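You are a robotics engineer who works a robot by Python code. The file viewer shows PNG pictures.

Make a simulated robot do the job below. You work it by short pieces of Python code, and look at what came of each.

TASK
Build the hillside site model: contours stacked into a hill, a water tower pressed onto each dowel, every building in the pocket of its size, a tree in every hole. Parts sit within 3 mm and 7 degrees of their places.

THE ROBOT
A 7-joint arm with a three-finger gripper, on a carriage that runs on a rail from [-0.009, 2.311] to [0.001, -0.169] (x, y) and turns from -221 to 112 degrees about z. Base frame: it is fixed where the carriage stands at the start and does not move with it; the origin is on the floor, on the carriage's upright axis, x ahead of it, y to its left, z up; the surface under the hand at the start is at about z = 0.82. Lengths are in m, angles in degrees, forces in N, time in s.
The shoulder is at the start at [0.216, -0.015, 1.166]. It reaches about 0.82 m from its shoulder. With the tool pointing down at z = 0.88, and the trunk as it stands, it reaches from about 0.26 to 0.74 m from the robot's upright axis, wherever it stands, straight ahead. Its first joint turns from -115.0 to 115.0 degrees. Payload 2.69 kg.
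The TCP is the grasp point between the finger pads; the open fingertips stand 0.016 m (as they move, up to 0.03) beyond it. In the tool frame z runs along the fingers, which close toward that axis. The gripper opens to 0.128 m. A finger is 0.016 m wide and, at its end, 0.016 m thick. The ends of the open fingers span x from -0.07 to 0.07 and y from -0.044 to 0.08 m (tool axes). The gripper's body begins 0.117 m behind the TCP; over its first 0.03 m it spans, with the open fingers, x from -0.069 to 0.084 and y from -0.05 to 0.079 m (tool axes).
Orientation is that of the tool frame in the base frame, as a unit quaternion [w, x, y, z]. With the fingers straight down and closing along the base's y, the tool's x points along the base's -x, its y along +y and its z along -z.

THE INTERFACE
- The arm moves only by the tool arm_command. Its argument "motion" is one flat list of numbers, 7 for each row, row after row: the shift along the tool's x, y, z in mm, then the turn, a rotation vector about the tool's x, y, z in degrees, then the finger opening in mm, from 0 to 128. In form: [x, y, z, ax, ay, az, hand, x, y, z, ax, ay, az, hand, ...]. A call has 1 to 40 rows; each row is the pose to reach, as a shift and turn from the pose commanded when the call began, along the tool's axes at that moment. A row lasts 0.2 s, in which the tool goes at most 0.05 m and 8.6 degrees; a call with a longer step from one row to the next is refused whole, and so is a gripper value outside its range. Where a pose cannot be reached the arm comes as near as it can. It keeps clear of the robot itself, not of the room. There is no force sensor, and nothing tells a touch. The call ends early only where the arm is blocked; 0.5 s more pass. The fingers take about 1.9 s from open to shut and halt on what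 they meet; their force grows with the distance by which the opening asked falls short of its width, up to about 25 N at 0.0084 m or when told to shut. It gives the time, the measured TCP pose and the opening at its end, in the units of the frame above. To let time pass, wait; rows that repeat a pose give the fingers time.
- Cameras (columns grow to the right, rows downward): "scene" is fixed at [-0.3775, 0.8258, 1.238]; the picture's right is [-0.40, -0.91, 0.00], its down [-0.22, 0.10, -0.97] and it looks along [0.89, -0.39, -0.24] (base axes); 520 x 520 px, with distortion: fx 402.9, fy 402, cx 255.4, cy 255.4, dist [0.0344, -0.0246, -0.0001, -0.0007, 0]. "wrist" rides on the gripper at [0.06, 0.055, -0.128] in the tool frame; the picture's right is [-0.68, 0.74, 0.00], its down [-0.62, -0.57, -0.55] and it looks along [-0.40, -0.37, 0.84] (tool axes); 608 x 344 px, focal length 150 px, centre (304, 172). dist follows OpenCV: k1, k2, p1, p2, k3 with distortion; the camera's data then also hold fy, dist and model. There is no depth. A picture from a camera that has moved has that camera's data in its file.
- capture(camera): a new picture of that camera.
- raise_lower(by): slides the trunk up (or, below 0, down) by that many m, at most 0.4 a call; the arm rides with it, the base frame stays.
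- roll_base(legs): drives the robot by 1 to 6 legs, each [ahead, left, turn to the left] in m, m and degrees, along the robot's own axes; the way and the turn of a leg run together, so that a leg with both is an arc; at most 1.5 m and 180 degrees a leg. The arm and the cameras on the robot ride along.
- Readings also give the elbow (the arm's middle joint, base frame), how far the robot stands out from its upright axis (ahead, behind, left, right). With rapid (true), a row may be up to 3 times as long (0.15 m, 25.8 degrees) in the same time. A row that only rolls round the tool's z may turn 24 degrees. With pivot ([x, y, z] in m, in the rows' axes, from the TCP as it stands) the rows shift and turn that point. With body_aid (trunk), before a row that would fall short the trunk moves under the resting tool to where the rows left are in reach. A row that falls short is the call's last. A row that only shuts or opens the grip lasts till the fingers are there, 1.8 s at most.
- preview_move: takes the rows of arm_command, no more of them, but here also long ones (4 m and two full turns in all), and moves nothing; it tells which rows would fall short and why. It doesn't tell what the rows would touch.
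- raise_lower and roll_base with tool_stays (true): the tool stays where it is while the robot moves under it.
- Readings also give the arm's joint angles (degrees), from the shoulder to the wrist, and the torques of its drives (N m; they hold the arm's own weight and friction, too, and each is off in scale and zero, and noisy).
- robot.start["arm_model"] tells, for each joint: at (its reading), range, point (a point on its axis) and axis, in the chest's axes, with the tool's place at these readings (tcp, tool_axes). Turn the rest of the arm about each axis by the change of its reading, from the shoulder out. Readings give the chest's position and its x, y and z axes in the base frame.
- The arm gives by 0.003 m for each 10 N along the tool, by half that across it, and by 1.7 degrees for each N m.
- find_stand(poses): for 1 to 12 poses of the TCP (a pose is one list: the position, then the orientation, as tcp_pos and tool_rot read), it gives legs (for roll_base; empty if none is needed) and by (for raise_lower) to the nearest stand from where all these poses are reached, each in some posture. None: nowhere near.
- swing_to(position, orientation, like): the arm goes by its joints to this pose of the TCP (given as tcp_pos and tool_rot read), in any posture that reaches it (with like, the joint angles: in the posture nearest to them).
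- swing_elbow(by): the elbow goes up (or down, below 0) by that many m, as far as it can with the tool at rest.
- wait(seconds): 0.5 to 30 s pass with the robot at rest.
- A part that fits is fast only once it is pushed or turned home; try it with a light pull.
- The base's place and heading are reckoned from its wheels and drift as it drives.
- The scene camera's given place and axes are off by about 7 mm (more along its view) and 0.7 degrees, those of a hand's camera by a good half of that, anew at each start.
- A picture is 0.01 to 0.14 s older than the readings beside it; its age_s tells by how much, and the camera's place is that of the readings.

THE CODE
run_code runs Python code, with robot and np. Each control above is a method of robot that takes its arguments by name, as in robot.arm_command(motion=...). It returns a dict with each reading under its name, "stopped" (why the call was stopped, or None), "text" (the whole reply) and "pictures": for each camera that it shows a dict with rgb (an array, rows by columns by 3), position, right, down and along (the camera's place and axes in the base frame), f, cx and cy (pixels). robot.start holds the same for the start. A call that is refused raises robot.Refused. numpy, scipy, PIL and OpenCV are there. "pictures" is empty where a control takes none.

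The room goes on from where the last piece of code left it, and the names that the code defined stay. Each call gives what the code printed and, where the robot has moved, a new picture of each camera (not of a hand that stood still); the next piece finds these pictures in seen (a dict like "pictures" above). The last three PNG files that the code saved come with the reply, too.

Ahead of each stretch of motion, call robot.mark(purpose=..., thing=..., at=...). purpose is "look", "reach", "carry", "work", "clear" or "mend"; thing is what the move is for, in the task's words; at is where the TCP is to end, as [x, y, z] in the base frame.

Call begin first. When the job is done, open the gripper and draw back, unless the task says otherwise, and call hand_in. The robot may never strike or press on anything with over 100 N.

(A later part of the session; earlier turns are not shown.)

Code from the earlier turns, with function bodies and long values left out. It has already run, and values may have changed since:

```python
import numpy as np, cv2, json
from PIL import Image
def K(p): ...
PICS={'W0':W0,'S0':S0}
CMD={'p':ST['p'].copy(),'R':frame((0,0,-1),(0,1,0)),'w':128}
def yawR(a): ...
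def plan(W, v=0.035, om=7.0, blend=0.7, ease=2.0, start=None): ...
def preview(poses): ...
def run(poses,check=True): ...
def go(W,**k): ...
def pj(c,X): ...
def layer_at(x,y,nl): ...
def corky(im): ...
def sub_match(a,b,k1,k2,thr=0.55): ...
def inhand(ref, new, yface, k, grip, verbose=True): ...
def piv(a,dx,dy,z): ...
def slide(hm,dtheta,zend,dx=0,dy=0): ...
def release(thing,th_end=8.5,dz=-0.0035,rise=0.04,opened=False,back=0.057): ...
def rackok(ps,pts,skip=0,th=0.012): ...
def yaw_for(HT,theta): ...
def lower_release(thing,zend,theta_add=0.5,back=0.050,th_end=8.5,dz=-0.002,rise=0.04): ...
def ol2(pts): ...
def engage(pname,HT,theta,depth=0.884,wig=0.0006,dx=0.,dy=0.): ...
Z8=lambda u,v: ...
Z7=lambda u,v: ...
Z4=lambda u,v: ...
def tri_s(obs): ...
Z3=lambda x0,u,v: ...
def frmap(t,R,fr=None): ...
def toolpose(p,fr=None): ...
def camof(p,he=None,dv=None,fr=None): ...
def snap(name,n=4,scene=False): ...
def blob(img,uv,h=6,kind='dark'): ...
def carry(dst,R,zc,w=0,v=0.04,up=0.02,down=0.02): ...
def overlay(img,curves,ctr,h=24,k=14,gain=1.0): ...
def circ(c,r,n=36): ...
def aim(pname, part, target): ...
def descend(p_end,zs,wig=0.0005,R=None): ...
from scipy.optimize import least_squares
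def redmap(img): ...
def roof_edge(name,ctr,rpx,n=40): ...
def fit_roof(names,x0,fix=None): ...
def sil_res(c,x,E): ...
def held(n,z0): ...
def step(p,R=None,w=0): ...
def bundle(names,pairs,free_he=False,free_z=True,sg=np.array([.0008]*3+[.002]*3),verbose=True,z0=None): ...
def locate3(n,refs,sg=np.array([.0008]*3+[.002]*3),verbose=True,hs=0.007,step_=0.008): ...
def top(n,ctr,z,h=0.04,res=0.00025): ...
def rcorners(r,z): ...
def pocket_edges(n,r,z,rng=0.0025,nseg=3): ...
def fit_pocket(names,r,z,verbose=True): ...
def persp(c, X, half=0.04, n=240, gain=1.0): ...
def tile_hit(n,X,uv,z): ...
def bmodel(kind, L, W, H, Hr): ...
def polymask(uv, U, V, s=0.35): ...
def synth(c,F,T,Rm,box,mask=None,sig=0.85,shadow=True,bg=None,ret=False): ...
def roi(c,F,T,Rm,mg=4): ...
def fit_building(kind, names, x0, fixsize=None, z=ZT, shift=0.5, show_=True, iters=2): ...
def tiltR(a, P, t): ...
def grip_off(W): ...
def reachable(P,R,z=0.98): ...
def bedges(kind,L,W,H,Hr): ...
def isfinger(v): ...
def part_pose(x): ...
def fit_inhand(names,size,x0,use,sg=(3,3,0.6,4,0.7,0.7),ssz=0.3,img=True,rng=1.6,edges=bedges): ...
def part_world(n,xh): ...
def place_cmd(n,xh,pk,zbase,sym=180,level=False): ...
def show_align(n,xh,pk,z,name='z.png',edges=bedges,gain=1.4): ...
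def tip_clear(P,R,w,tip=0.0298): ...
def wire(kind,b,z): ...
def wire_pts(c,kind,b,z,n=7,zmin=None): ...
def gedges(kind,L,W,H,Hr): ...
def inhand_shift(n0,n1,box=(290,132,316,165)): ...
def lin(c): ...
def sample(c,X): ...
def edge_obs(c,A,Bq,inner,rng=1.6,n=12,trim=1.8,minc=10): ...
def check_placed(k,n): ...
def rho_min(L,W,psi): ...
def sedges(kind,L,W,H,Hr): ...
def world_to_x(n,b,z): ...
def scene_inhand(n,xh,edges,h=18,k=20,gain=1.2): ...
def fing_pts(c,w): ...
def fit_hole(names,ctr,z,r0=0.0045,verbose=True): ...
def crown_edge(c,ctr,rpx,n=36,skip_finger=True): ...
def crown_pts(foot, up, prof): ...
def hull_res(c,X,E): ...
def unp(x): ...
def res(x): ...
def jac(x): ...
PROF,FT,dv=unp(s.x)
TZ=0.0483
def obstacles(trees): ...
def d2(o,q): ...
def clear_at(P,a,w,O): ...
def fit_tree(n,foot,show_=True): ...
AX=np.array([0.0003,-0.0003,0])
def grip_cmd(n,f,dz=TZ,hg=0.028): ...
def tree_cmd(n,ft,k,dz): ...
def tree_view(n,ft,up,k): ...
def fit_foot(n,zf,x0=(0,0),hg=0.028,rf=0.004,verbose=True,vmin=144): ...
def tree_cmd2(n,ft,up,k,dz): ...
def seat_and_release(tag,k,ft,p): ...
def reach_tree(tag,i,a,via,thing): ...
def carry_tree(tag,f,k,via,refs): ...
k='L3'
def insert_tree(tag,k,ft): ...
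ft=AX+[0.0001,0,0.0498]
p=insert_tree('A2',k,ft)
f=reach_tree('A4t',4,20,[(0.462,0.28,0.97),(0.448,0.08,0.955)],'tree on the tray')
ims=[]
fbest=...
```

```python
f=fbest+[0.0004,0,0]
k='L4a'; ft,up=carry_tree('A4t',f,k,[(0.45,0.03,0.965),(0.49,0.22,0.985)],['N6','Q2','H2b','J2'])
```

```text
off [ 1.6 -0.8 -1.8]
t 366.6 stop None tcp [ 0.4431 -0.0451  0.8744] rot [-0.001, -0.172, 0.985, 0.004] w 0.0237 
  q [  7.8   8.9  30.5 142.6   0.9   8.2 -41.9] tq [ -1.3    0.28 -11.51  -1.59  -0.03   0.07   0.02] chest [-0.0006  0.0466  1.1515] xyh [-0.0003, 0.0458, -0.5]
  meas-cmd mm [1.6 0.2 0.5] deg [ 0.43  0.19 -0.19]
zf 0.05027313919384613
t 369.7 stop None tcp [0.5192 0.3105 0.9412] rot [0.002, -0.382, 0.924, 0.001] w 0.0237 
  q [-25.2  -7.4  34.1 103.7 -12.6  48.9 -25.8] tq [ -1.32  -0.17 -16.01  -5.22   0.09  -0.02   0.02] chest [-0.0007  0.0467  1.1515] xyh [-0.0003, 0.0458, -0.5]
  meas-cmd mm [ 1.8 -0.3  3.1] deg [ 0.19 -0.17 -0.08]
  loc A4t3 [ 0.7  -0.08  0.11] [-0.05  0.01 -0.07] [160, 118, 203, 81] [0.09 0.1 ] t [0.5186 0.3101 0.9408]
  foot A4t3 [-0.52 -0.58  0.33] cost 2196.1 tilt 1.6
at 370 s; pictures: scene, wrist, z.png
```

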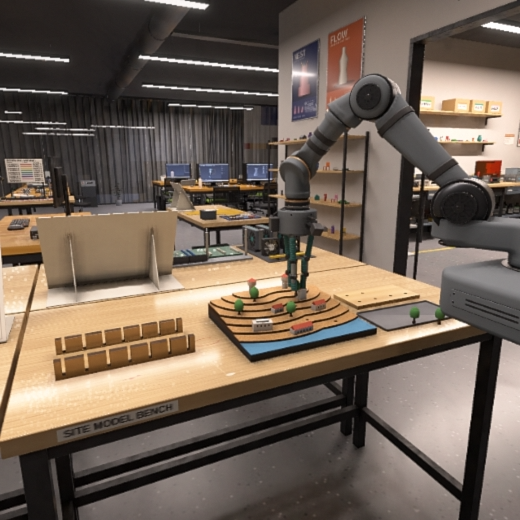

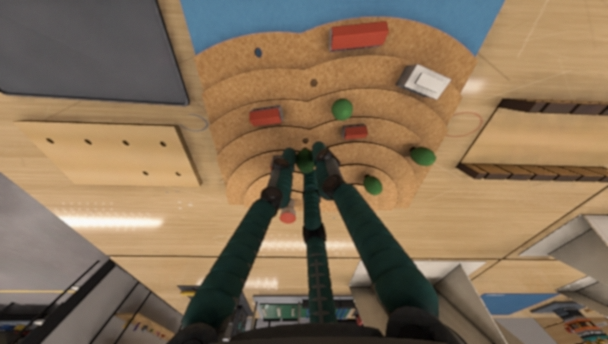

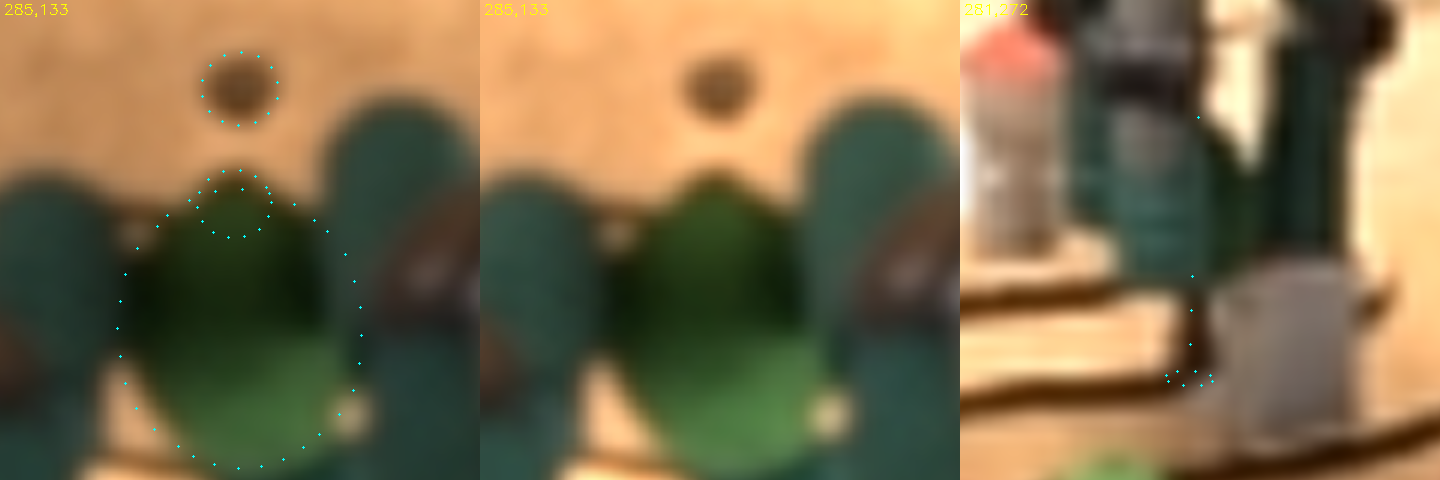

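```python
ft=AX+[-0.0001,-0.0001,0.0500]; p=insert_tree('A4t',k,ft)
```

```text
foot off [ 1.45 -1.   27.04]
t 370.6 stop None tcp [0.5174 0.3122 0.916 ] rot [0.002, -0.381, 0.924, 0.002] w 0.0237 
  q [-25.2  -7.4  37.3 105.  -11.1  43.6 -24.2] tq [ -1.25  -0.31 -16.4   -4.77   0.09   0.03   0.02] chest [-0.0005  0.0467  1.1515] xyh [-0.0003, 0.0458, -0.5]
  meas-cmd mm [1.5 0.4 2.2] deg [ 0.3  -0.12 -0.18]
  loc A4t4 [ 0.53 -0.75  0.45] [-0.03 -0.   -0.01] [263] [0.07 0.08] t [0.5174 0.3108 0.9161]
  foot off [ 0.23 -0.3   2.33]
t 372.1 stop None tcp [0.5175 0.3121 0.9086] rot [0.002, -0.381, 0.924, 0.0] w 0.0237 
  q [-25.4  -7.4  38.1 105.5 -10.9  41.9 -23.2] tq [ -2.68  -0.73 -15.31  -3.32   0.71   0.34   0.04] chest [-0.0006  0.0464  1.1515] xyh [-0.0003, 0.0458, -0.5]
  meas-cmd mm [ 1.8 -0.   0.9] deg [ 0.09 -0.21 -0.18]
  loc A4t5 [-0.52 -0.55  0.26] [-0.03 -0.03 -0.01] [258, 263] [0.07 0.07] t [0.5167 0.3116 0.9094]
  foot off [-0.31  0.47 -4.41]
at 372 s; pictures: scene, wrist, z2.png
```

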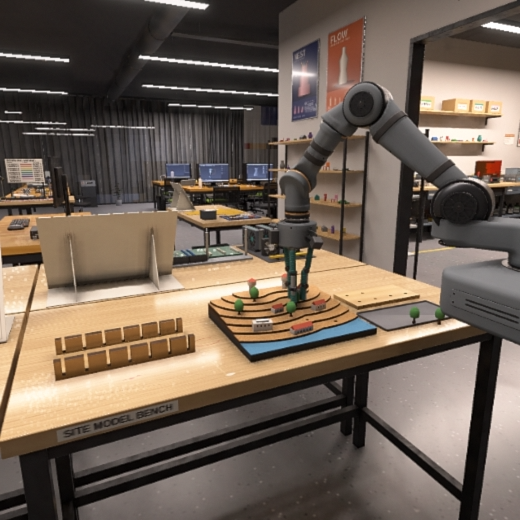

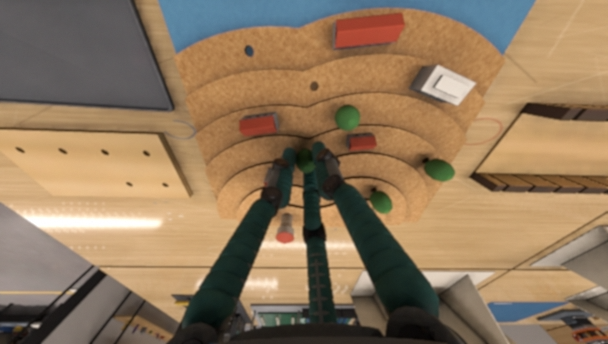

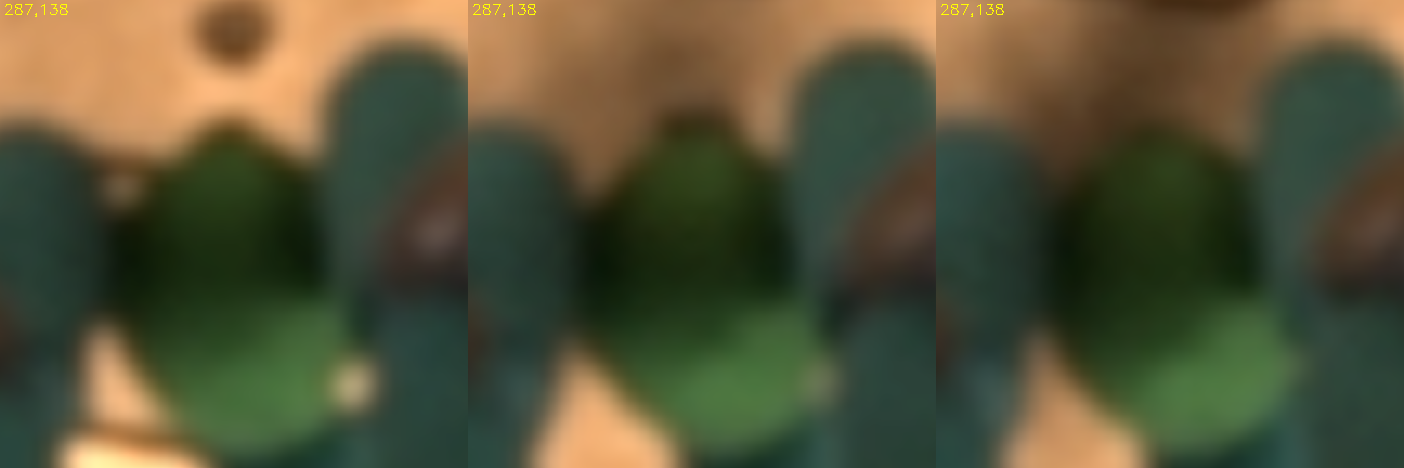

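```python
seat_and_release('A4t',k,ft,p+[0.0003,-0.0002,0.0002])
```

```text
t 372.5 stop None tcp [0.5172 0.312  0.9081] rot [0.001, -0.381, 0.925, 0.002] w 0.0237 
  q [-25.3  -7.4  38.4 105.3 -10.7  41.9 -23.5] tq [ -1.65  -0.58 -13.53  -4.08   0.32   0.15  -0.11] chest [-0.0007  0.0465  1.1516] xyh [-0.0003, 0.0459, -0.5]
  meas-cmd mm [0.9 0.6 2.8] deg [ 0.26 -0.02 -0.23]
  loc A4t6 [ 0.35  0.19 -0.17] [-0.05 -0.11  0.07] [275, 267] [0.05 0.05] t [0.5168 0.3115 0.908 ]
  foot off [-0.31  0.43 -5.81]
t 373.3 stop None tcp [0.5159 0.3115 0.9063] rot [0.002, -0.381, 0.925, 0.002] w 0.0355 
  q [-25.3  -7.5  38.5 105.6 -10.5  41.4 -23.4] tq [ -1.31  -0.05 -16.46  -4.45  -0.06   0.07   0.  ] chest [-0.0009  0.0465  1.1515] xyh [-0.0003, 0.0458, -0.5]
  meas-cmd mm [-0.4  0.1  1. ] deg [ 0.3  -0.12 -0.23]
  loc A4t7 [-0.05  0.71 -0.78] [-0.03 -0.06  0.03] [246, 246] [0.05 0.05] t [0.5161 0.3114 0.9061]
  tree at [0.5168 0.3112 0.8578] moved [-0.6  0.4] 42 res 0.03 0.1
at 373 s; pictures: scene, wrist, z.png
```

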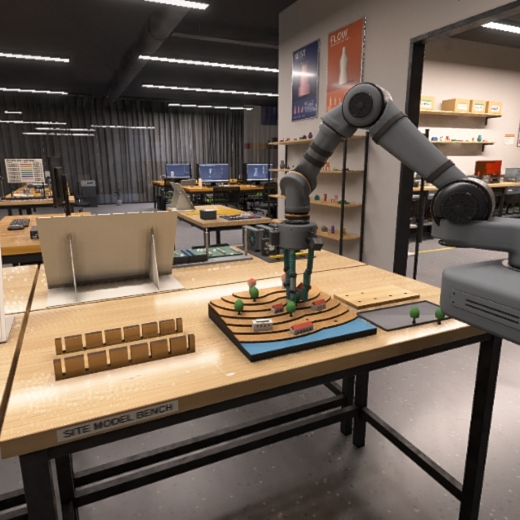

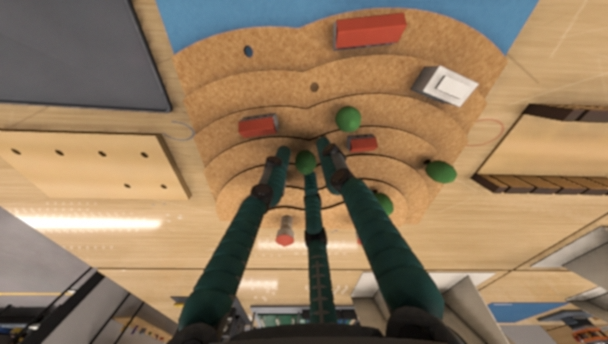

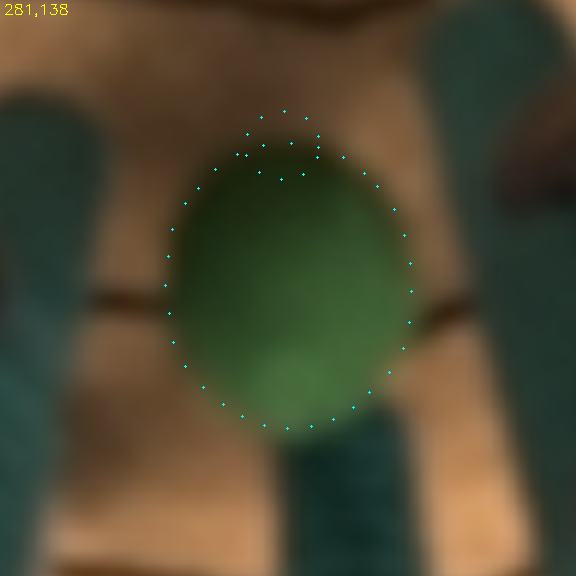

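```python
Rg=yawR(23); Pg=FT[5]+[0,0,TZ]
t_=preview(plan([(CMD['p']+[0,0,0.05],CMD['R'],36),(np.array([0.46,0.23,0.97]),yawR(35),42),(Pg+[0,0,0.06],Rg,44),(Pg,Rg,44)])); print(t_)
if 'every row' in t_: f=reach_tree('A5t',5,23,[(0.47,0.245,0.97),(0.39,0.11,0.955)],'tree on the tray')
```

```text
every row is in reach
t 376.7 stop None tcp [0.3639 0.046  0.9082] rot [0.0, -0.198, 0.98, 0.002] w 0.0432 
  q [-47.1  77.   22.2 145.   -3.3  14.9 -57.6] tq [ -2.19  -0.6  -10.55  -2.54  -0.05   0.13  -0.04] chest [-0.      0.0459  1.1548] xyh [-0.0003, 0.0458, -0.5]
  meas-cmd mm [ 1.4 -0.2 -1.1] deg [ 0.22  0.05 -0.16]
  tree at [0.3623 0.0457 0.824 ] moved [-0.2 -0.5] 48 res 0.26 0.26
  off [ -0.8  -0.3 -36.1]
t 378.1 stop None tcp [0.3635 0.0462 0.8726] rot [0.0, -0.199, 0.98, 0.0] w 0.0386 
  q [-51.   81.2  27.6 143.   -2.6  10.8 -56.5] tq [ -1.31   0.08 -11.02  -1.61   0.06  -0.05  -0.08] chest [0.0001 0.0474 1.1392] xyh [-0.0003, 0.0458, -0.5]
  meas-cmd mm [ 1.8  0.3 -0.6] deg [ 0.    0.   -0.04]
  tree at [0.3613 0.0453 0.824 ] moved [-1.  -0.4] 42 res 0.2 0.2
  off [-1.3 -0.7 -0.5]
at 378 s; pictures: scene, wrist, z.png
```

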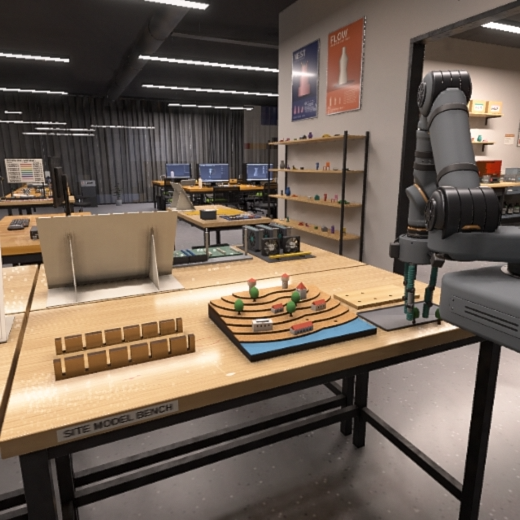

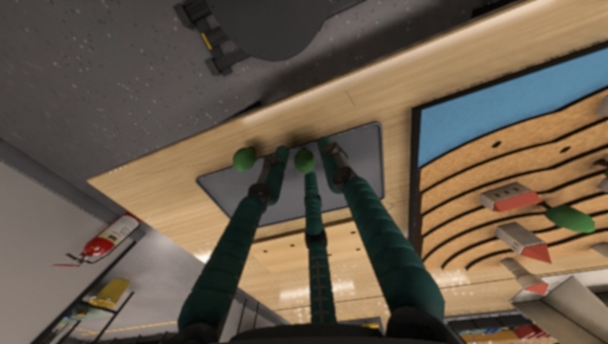

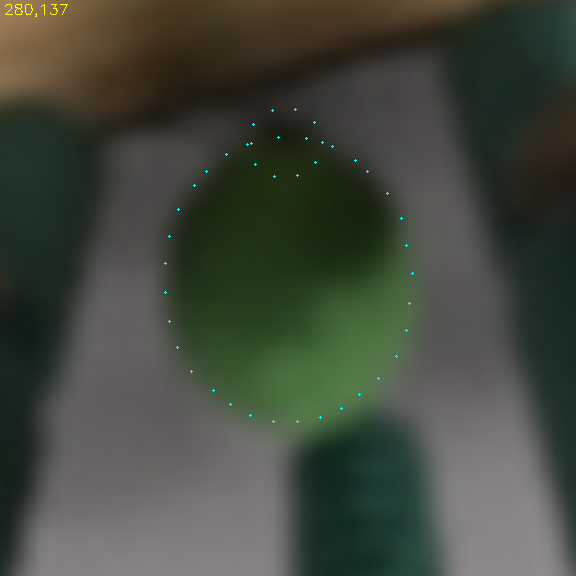

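```python
f=f+[0.0005,0,0]
k='L2'; ft,up=carry_tree('A5t',f,k,[(0.38,0.10,0.96),(0.425,0.24,0.97)],['A4t7','Q2','H2b','N6'])
```

```text
off [-0.8 -0.7 -0.5]
t 379.1 stop None tcp [0.3612 0.0466 0.8734] rot [0.0, -0.199, 0.98, 0.0] w 0.0229 
  q [-50.9  81.3  27.6 143.1  -2.6  10.7 -56.8] tq [ -1.47  -0.23 -10.82  -2.09  -0.13   0.09   0.02] chest [0.     0.0474 1.1392] xyh [-0.0003, 0.0458, -0.5]
  meas-cmd mm [0.1 1.2 0.2] deg [ 0.    0.   -0.04]
zf 0.04900444514538227
t 382.0 stop None tcp [0.4464 0.3196 0.9262] rot [0.0, -0.199, 0.98, 0.0] w 0.0229 
  q [-76.4  56.7  33.8 105.  -12.5  48.  -16.5] tq [ -1.57   0.38 -15.61  -5.22   0.02   0.01   0.04] chest [0.     0.0474 1.1387] xyh [-0.0003, 0.0458, -0.5]
  meas-cmd mm [0.4 1.2 1.4] deg [ 0.    0.   -0.04]
  loc A5t3 [0.15 0.34 0.43] [-0.08  0.01  0.02] [158, 75, 120, 114] [0.1 0.1] t [0.4463 0.3195 0.9265]
  foot A5t3 [-0.35 -0.68  0.42] cost 2090.3 tilt 1.6
at 382 s; pictures: scene, wrist, z.png
```

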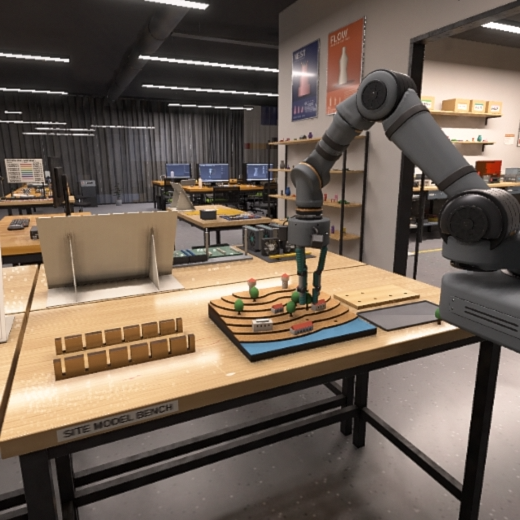

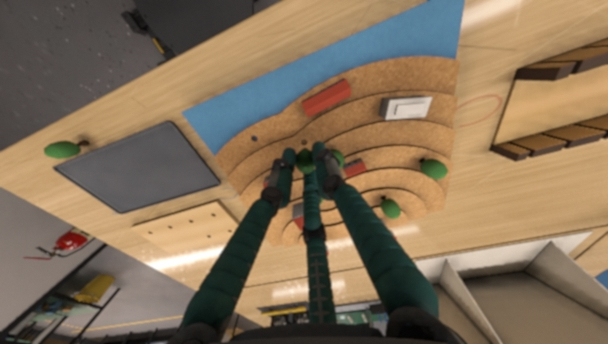

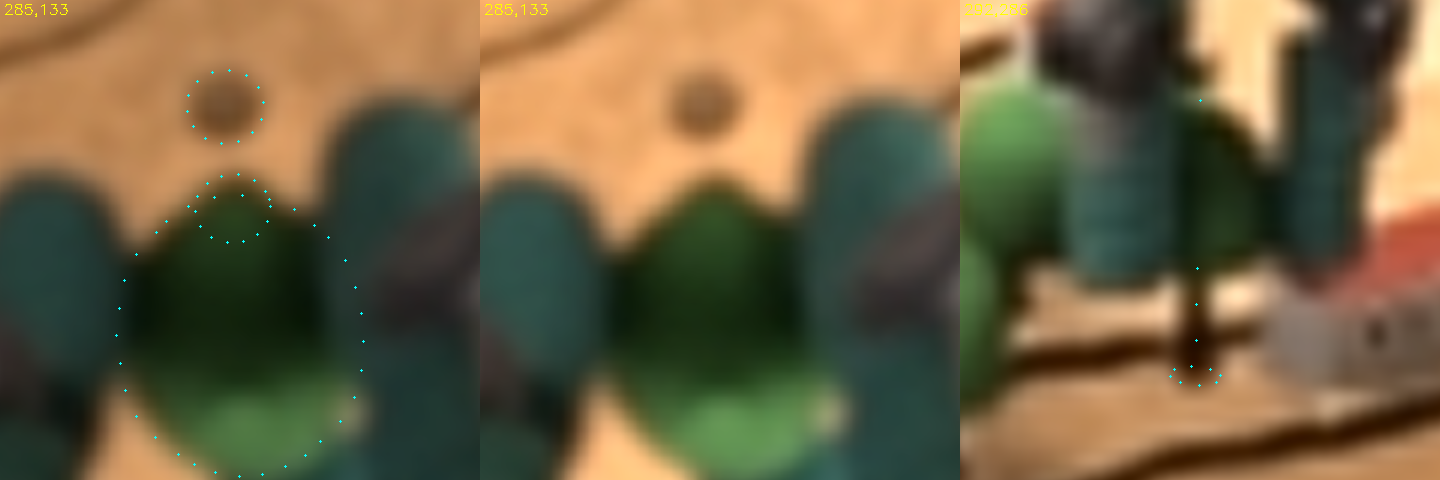

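```python
ft=AX+[0.0,-0.0002,0.0490]; p=insert_tree('A5t',k,ft)
```

```text
foot off [ 0.31  0.55 25.73]
t 382.9 stop None tcp [0.4459 0.3165 0.9043] rot [0.0, -0.199, 0.98, 0.0] w 0.0229 
  q [-76.8  57.7  36.8 106.  -11.1  43.2 -15.6] tq [ -1.17  -0.45 -15.6   -5.08  -0.02   0.02  -0.02] chest [-0.0001  0.0473  1.1387] xyh [-0.0003, 0.0458, -0.5]
  meas-cmd mm [ 0.2 -1.3  2.4] deg [ 0.    0.   -0.04]
  loc A5t4 [ 0.07  0.21 -0.68] [-0.04  0.   -0.  ] [205] [0.08 0.08] t [0.4456 0.317  0.9036]
  foot off [-0.45 -2.01  2.84]
t 384.1 stop None tcp [0.4473 0.32   0.9003] rot [0.002, -0.2, 0.98, 0.002] w 0.0229 
  q [-76.9  57.3  37.5 105.6 -10.9  42.7 -15.2] tq [ -0.73  -0.14 -10.05  -2.86   0.01  -0.17   0.03] chest [-0.0011  0.0465  1.1397] xyh [-0.0003, 0.0458, -0.5]
  meas-cmd mm [1.2 0.2 5.1] deg [ 0.27 -0.18  0.07]
  loc A5t5 [-0.45  0.11 -0.01] [-0.08 -0.01  0.02] [204, 209] [0.08 0.08] t [0.4461 0.32   0.9008]
  foot off [ 0.22  1.13 -0.01]
at 384 s; pictures: scene, wrist, z2.png
```

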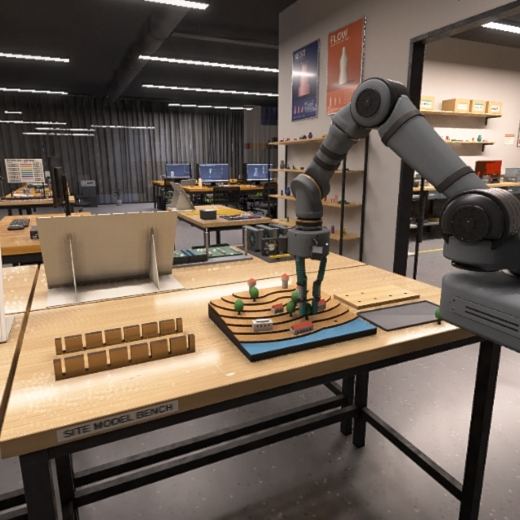

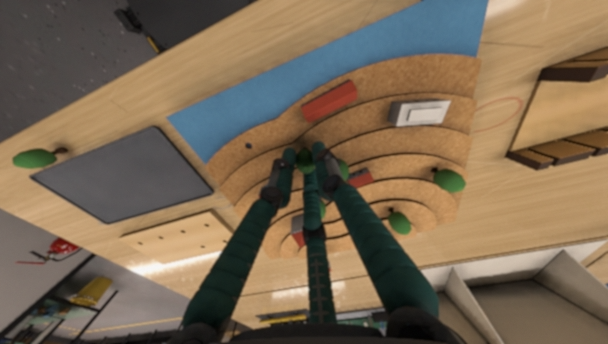

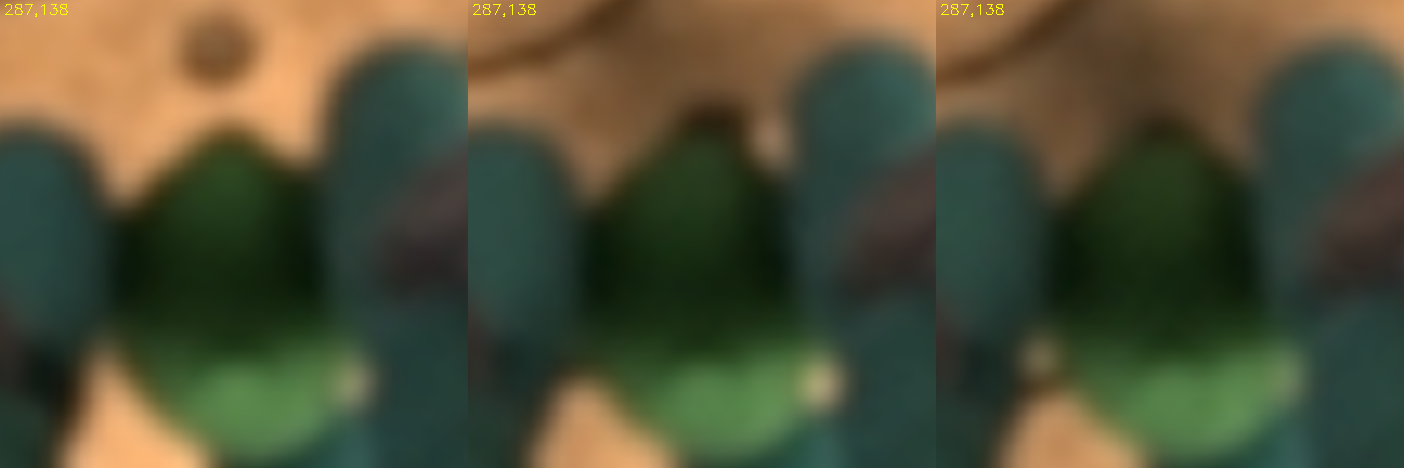

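```python
robot.mark(purpose='mend',thing='tree onto its hole',at=[0.446,0.3186,0.895])
R=CMD['R']; p1=np.array([CMD['p'][0],CMD['p'][1],0.9003])
run([(p1,R,0),(p1+[-0.0002,-0.001,0],R,0)])
snap('A5t4',n=6); locate3('A5t4',['A5t3','A5t5']); p=tree_cmd('A5t4',ft,k,0)
```

```text
t 384.8 stop None tcp [0.4476 0.3188 0.9027] rot [-0.001, -0.199, 0.98, 0.001] w 0.0229 
  q [-76.8  57.3  37.1 105.9 -11.1  43.1 -15.3] tq [ -1.47  -0.03 -15.78  -4.55   0.05   0.     0.01] chest [-0.0009  0.0472  1.1392] xyh [-0.0003, 0.0458, -0.5]
  meas-cmd mm [ 1.7 -0.   2.4] deg [ 0.09  0.14 -0.04]
  loc A5t4 [-1.    0.23 -1.22] [-0.11 -0.03 -0.02] [206, 213] [0.08 0.07] t [0.446  0.3193 0.9016]
  foot off [-0.1   0.32  0.82]
at 385 s; pictures: scene, wrist
```

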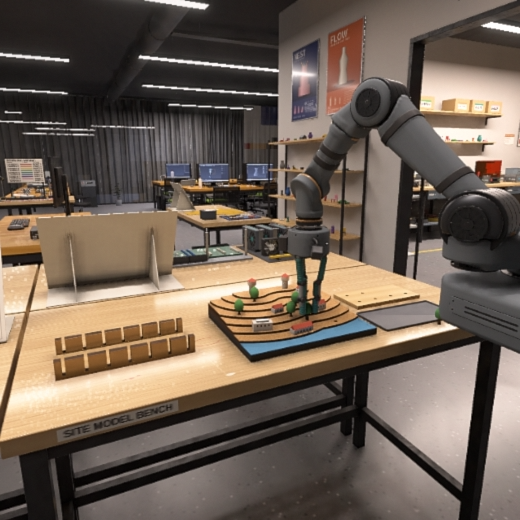

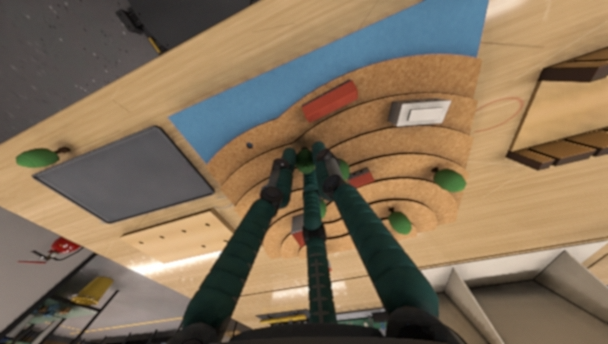

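```python
robot.mark(purpose='carry',thing='tree into its hole',at=[0.446,0.3186,0.895])
p=p+[0,0.0001,0]
run([(p-[0,0,0.0003],R,0),(p-[0,0,0.002],R,0),(p-[0,0,0.0036],R,0)])
snap('A5t5',n=6,scene=True); locate3('A5t5',['A5t3','A5t4']); p=tree_cmd('A5t5',ft,k,0)
Image.fromarray(np.hstack([overlay(PICS['A5t'+n]['rgb'],[],(305,156),h=18,k=13,gain=1.8) for n in '345'])).save('z2.png')
```

```text
t 385.7 stop None tcp [0.4471 0.3189 0.898 ] rot [0.0, -0.2, 0.98, -0.002] w 0.0229 
  q [-76.8  57.2  37.9 105.7 -11.1  42.4 -14.7] tq [ -2.68  -0.42 -16.09  -4.92   0.58  -0.09   0.  ] chest [-0.0008  0.047   1.1393] xyh [-0.0003, 0.0458, -0.5]
  meas-cmd mm [1.1 0.3 2.1] deg [-0.22 -0.05  0.07]
  loc A5t5 [-0.34  0.85  0.05] [-0.04  0.08  0.02] [207, 217] [0.08 0.08] t [0.4462 0.319  0.8973]
  foot off [ 0.03 -0.06 -3.49]
at 386 s; pictures: scene, wrist, z2.png
```

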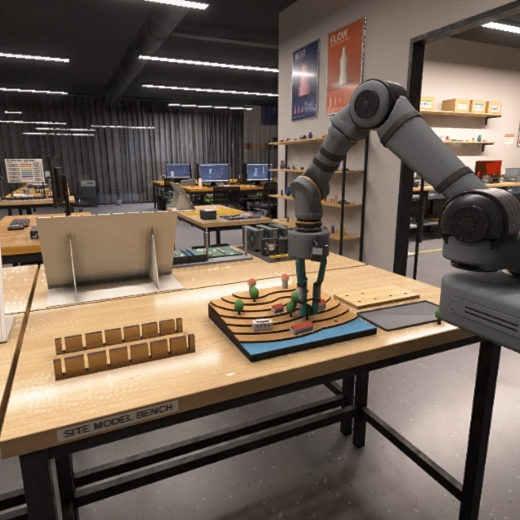

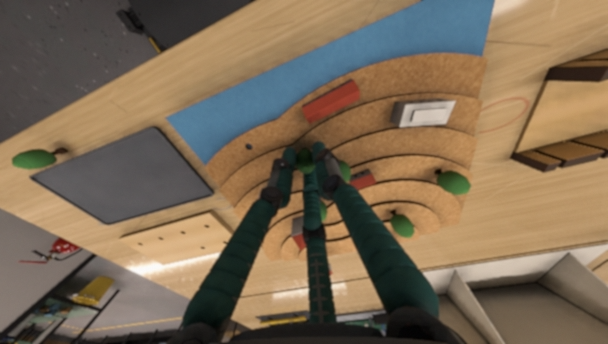

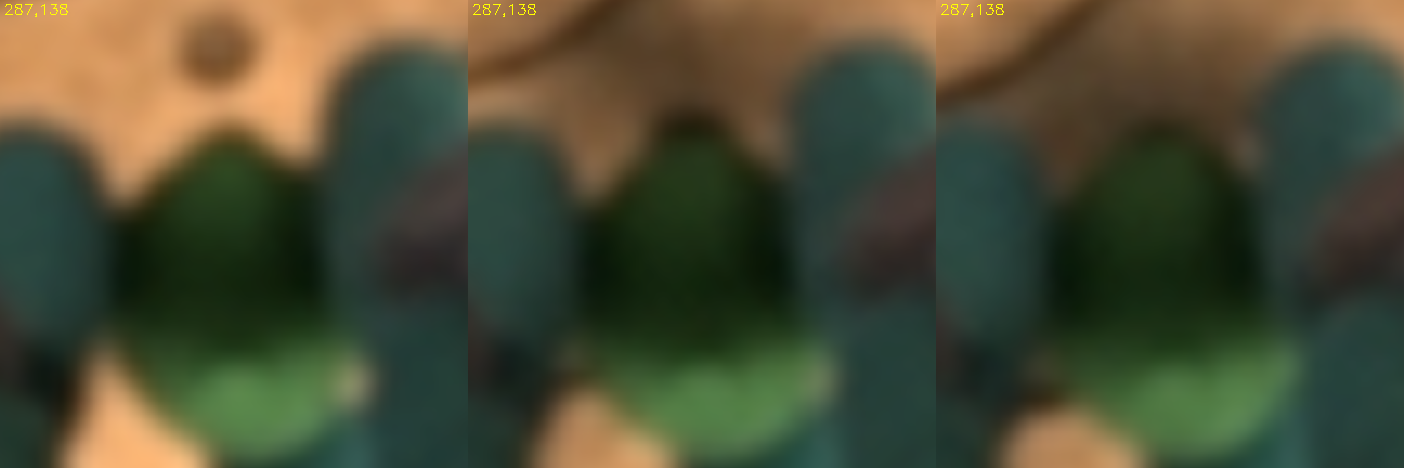

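```python
seat_and_release('A5t',k,ft,p+[0.0002,-0.0005,0.0002])
```

```text
t 386.2 stop None tcp [0.4468 0.3199 0.8955] rot [0.001, -0.2, 0.98, -0.001] w 0.0229 
  q [-76.9  57.4  38.2 105.9 -10.7  41.7 -14.9] tq [ -1.39  -0.41 -14.05  -4.28  -0.01  -0.09   0.01] chest [-0.0008  0.0472  1.1394] xyh [-0.0003, 0.0459, -0.5]
  meas-cmd mm [0.6 1.7 2.9] deg [-0.09 -0.14  0.07]
  loc A5t6 [-0.39 -0.1  -0.73] [0.02 0.04 0.  ] [217, 210] [0.06 0.06] t [0.4462 0.3189 0.8949]
  foot off [ 0.12 -0.08 -5.93]
t 387.0 stop None tcp [0.4467 0.3192 0.8936] rot [0.001, -0.2, 0.98, -0.001] w 0.0357 
  q [-76.9  57.4  38.3 106.  -10.6  41.4 -14.8] tq [ -0.71  -0.31 -15.62  -5.12  -0.03   0.1   -0.06] chest [-0.0007  0.0473  1.1393] xyh [-0.0003, 0.0458, -0.5]
  meas-cmd mm [0.5 1.  1. ] deg [-0.09 -0.14  0.07]
  loc A5t7 [ 0.16 -0.37 -0.5 ] [0.05 0.01 0.  ] [197, 194] [0.07 0.06] t [0.4462 0.3189 0.8938]
  tree at [0.446  0.3186 0.8458] moved [0.  0.3] 42 res 0.04 0.08
at 387 s; pictures: scene, wrist, z.png
```

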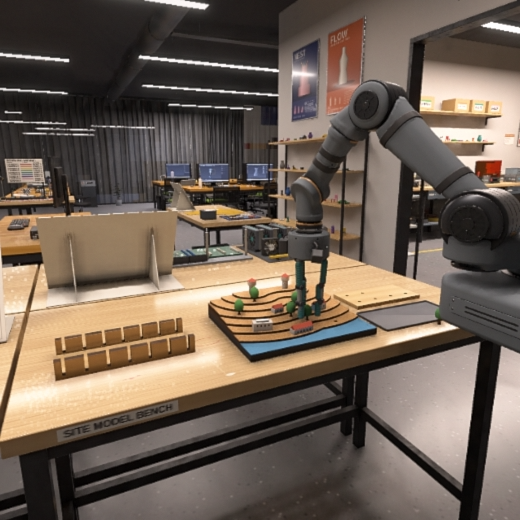

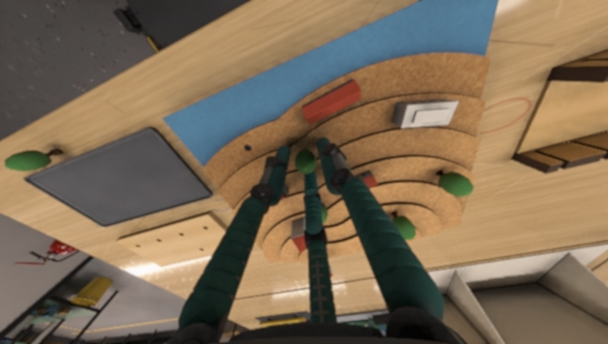

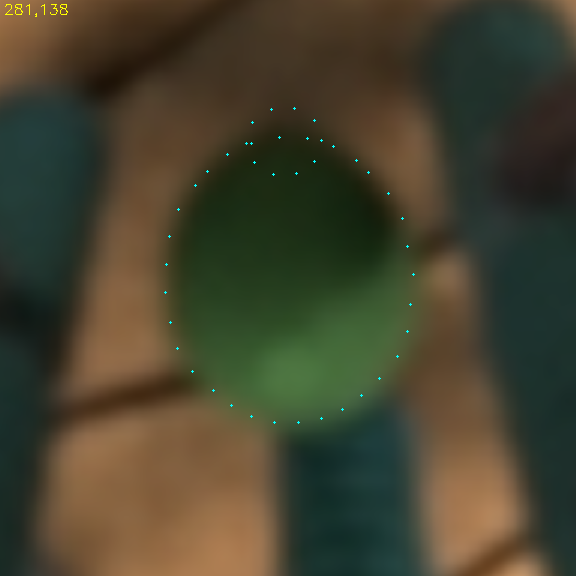

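```python
Rg=yawR(10); Pg=FT[6]+[0,0,TZ]
t_=preview(plan([(CMD['p']+[0,0,0.05],CMD['R'],36),(np.array([0.43,0.25,0.96]),yawR(20),42),(Pg+[0,0,0.06],Rg,44),(Pg,Rg,44)])); print(t_)
if 'every row' in t_: f=reach_tree('A6t',6,10,[(0.425,0.25,0.96),(0.365,0.06,0.945)],'last tree')
```

```text
every row is in reach
t 390.5 stop None tcp [ 0.3385 -0.0158  0.9048] rot [0.0, -0.088, 0.996, 0.002] w 0.0437 
  q [-54.1  99.2  23.9 134.7  -5.9  24.9 -62.3] tq [ -1.53  -0.26 -11.66  -3.21  -0.17   0.05   0.04] chest [-0.0002  0.0455  1.1408] xyh [-0.0003, 0.0458, -0.5]
  meas-cmd mm [ 0.1  1.8 -0.5] deg [0.23 0.02 0.1 ]
  tree at [ 0.3388 -0.0186  0.82  ] moved [ 0.4 -1. ] 48 res 0.03 0.09
  off [  0.5  -1.6 -37. ]
t 392.1 stop None tcp [ 0.3392 -0.0189  0.8695] rot [-0.001, -0.088, 0.996, 0.004] w 0.0336 
  q [-54.7 100.   31.8 134.5  -3.6  16.3 -60.4] tq [ -1.16  -0.08 -12.88  -2.28  -0.06   0.1    0.01] chest [-0.0002  0.0454  1.1408] xyh [-0.0003, 0.0458, -0.5]
  meas-cmd mm [0.3 0.2 1.2] deg [0.45 0.15 0.1 ]
  tree at [ 0.3387 -0.019   0.82  ] moved [-0.1 -0.4] 40 res 0.09 0.17
  off [-0.1  0.1 -0.5]
at 392 s; pictures: scene, wrist, z.png
```

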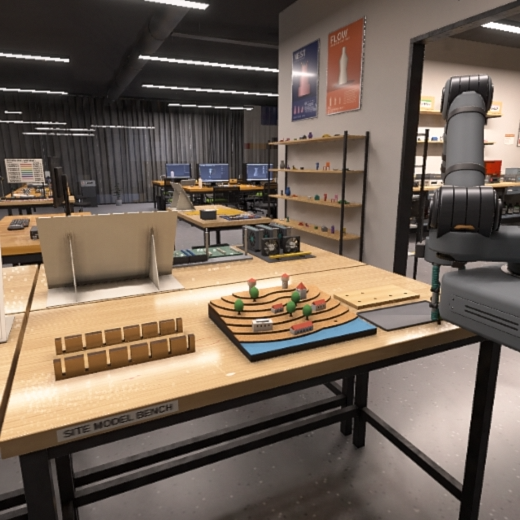

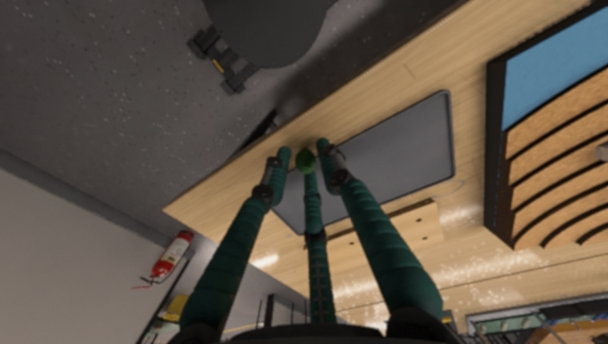

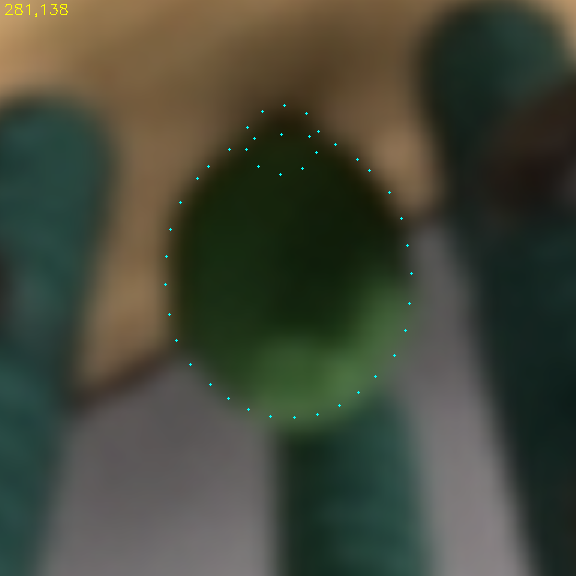

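```python
k='L1'; ft,up=carry_tree('A6t',f,k,[(0.355,0.04,0.95),(0.40,0.19,0.955)],['A5t7','A4t7','Q2','H2b','L2'])
```

```text
off [-0.1  0.1 -0.5]
t 392.9 stop None tcp [ 0.3391 -0.0188  0.8695] rot [-0.001, -0.088, 0.996, 0.004] w 0.0232 
  q [-54.7 100.   31.7 134.5  -3.6  16.3 -60.4] tq [ -1.68  -0.05 -12.05  -2.49  -0.04   0.11  -0.03] chest [-0.0002  0.0454  1.1408] xyh [-0.0003, 0.0458, -0.5]
  meas-cmd mm [0.2 0.3 1.2] deg [0.45 0.15 0.1 ]
zf 0.048780403001465245
t 395.8 stop None tcp [0.4199 0.2514 0.9196] rot [0.0, -0.087, 0.996, 0.002] w 0.0232 
  q [-75.4  65.4  28.3 118.6  -9.5  38.5 -10.7] tq [ -1.21  -0.13 -13.54  -4.8    0.    -0.03  -0.06] chest [-0.0008  0.0465  1.139 ] xyh [-0.0003, 0.0458, -0.5]
  meas-cmd mm [ 1.6 -0.5  1. ] deg [ 0.23  0.02 -0.02]
  loc A6t3 [-0.47  1.21 -0.5 ] [-0.05  0.03  0.07] [155, 142, 103, 120, 111] [0.14 0.13] t [0.4188 0.2524 0.9193]
  foot A6t3 [-0.66 -0.41  0.38] cost 1767.4 tilt 1.6
at 396 s; pictures: scene, wrist, z.png
```

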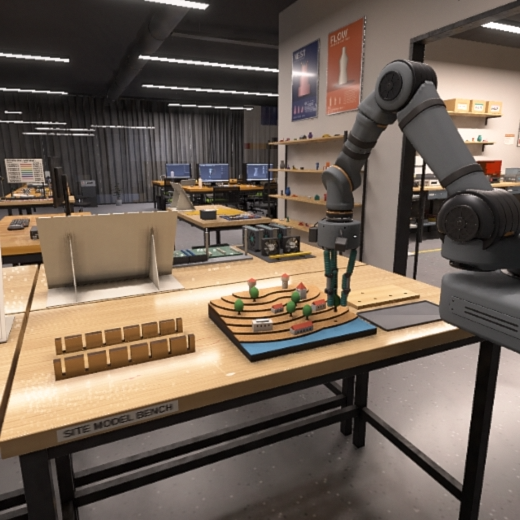

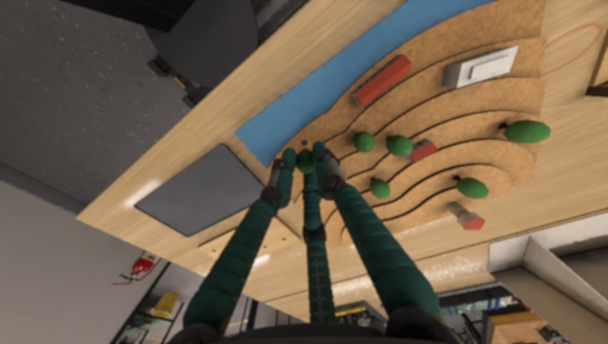

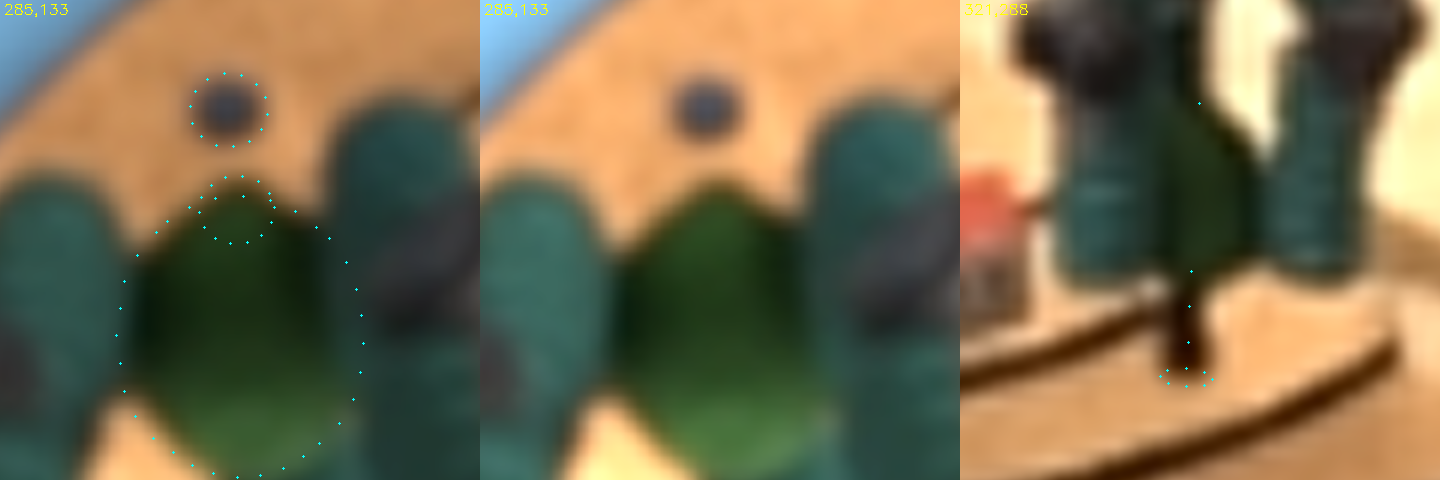

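```python
ft=AX+[-0.00025,0.00005,0.0486]; tag='A6t'; R=CMD['R']
go([(tree_cmd(tag+'3',ft,k,0.0028),R,0)],v=0.018)
snap(tag+'4',n=6); locate3(tag+'4',[tag+'3']); p=tree_cmd(tag+'4',ft,k,0)
d=(p-CMD['p'])[:2]
if np.linalg.norm(d)>0.0008:
    run([(np.r_[CMD['p'][:2]+0.75*d,p[2]+0.001],R,0)])
    snap(tag+'4',n=6); locate3(tag+'4',[tag+'3']); p=tree_cmd(tag+'4',ft,k,0); d=(p-CMD['p'])[:2]
p[:2]=CMD['p'][:2]+0.75*d
run([(p+[0,0,z],R,0) for z in (0.002,0.0006,-0.0008,-0.0022,-0.0036) if p[2]+z<CMD['p'][2]])
snap(tag+'5',n=6,scene=True); locate3(tag+'5',[tag+'3',tag+'4']); p=tree_cmd(tag+'5',ft,k,0)
Image.fromarray(np.hstack([overlay(PICS[tag+n]['rgb'],[],(305,156),h=18,k=13,gain=1.8) for n in '345'])).save('z2.png')
```

```text
foot off [ 0.54  0.31 24.9 ]
t 396.7 stop None tcp [0.4183 0.2514 0.8959] rot [0.0, -0.087, 0.996, 0.002] w 0.0232 
  q [-76.   66.2  31.7 119.5  -8.   33.3  -9.7] tq [ -2.01   0.1  -14.16  -3.87   0.04   0.02  -0.05] chest [-0.0005  0.0465  1.139 ] xyh [-0.0003, 0.0458, -0.5]
  meas-cmd mm [ 0.6 -0.2 -0.6] deg [ 0.23  0.02 -0.02]
  loc A6t4 [-0.57  0.62 -0.3 ] [-0.05  0.09 -0.  ] [227] [0.12 0.12] t [0.4181 0.2514 0.8969]
  foot off [-0.25 -0.61  2.52]
t 398.0 stop None tcp [0.4181 0.2515 0.8915] rot [0.0, -0.087, 0.996, 0.002] w 0.0232 
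  q [-76.1  66.1  32.8 119.4  -7.9  32.3  -9.1] tq [ -1.26  -0.75 -13.95  -4.34  -0.03   0.05  -0.01] chest [-0.0007  0.0464  1.139 ] xyh [-0.0003, 0.0458, -0.5]
  meas-cmd mm [ 0.2 -0.6  1.1] deg [ 0.23  0.02 -0.02]
  loc A6t5 [ 0.13  0.06 -0.21] [-0.03 -0.01  0.05] [226, 231] [0.11 0.1 ] t [0.4183 0.252  0.8916]
  foot off [-0.03 -0.13 -2.84]
at 398 s; pictures: scene, wrist, z2.png
```

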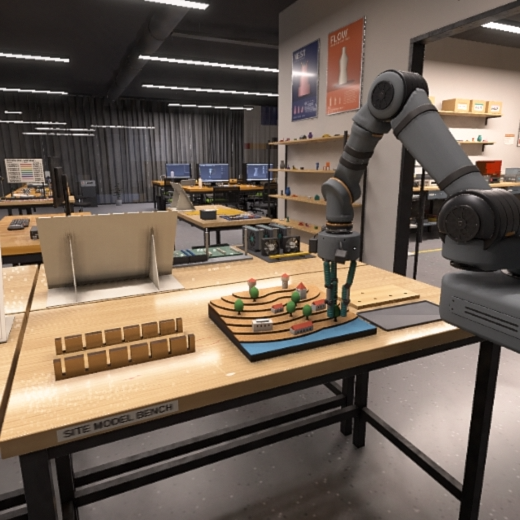

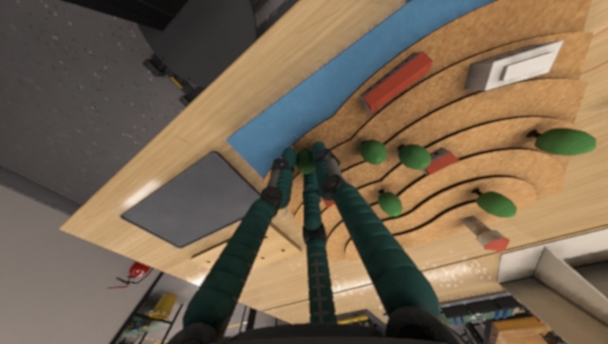

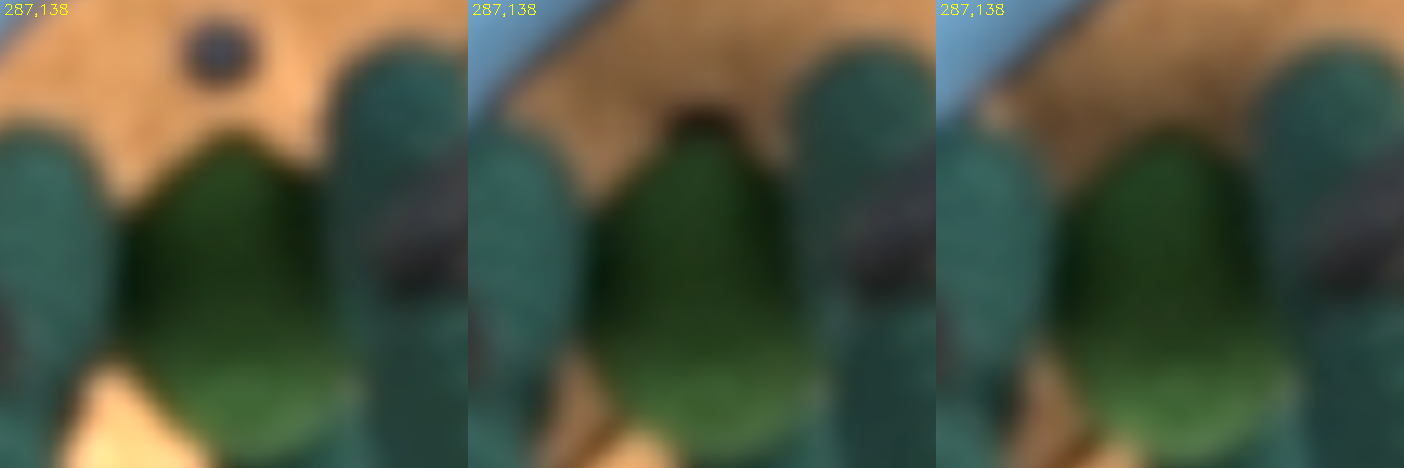

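```python
seat_and_release('A6t',k,ft,p+[0,0,0.0003])
```

```text
t 398.5 stop None tcp [0.4186 0.2523 0.8891] rot [0.0, -0.087, 0.996, 0.001] w 0.0232 
  q [-76.1  66.1  33.3 119.4  -7.8  31.7  -8.8] tq [ -1.42  -0.16 -13.37  -3.19   0.14  -0.09  -0.03] chest [-0.0009  0.0463  1.1391] xyh [-0.0003, 0.0458, -0.5]
  meas-cmd mm [0.7 0.1 2.6] deg [ 0.11  0.01 -0.02]
  loc A6t6 [ 0.32  0.07 -0.38] [-0.02  0.    0.06] [233, 232] [0.11 0.09] t [0.4183 0.252  0.8887]
  foot off [-0.04 -0.14 -5.71]
t 399.3 stop None tcp [0.4182 0.2523 0.887 ] rot [0.0, -0.087, 0.996, 0.002] w 0.0355 
  q [-76.2  66.3  33.5 119.5  -7.5  31.3  -9. ] tq [ -1.41  -0.35 -14.08  -4.01  -0.02   0.02   0.03] chest [-0.0007  0.0465  1.139 ] xyh [-0.0003, 0.0458, -0.5]
  meas-cmd mm [0.3 0.1 0.5] deg [ 0.23  0.02 -0.02]
  loc A6t7 [0.22 0.11 0.02] [-0.08 -0.06  0.05] [214, 214] [0.11 0.07] t [0.4181 0.2519 0.8871]
  tree at [0.418  0.2524 0.8398] moved [-0.2  0.5] 42 res -0.02 0.11
at 399 s; pictures: scene, wrist, z.png
```

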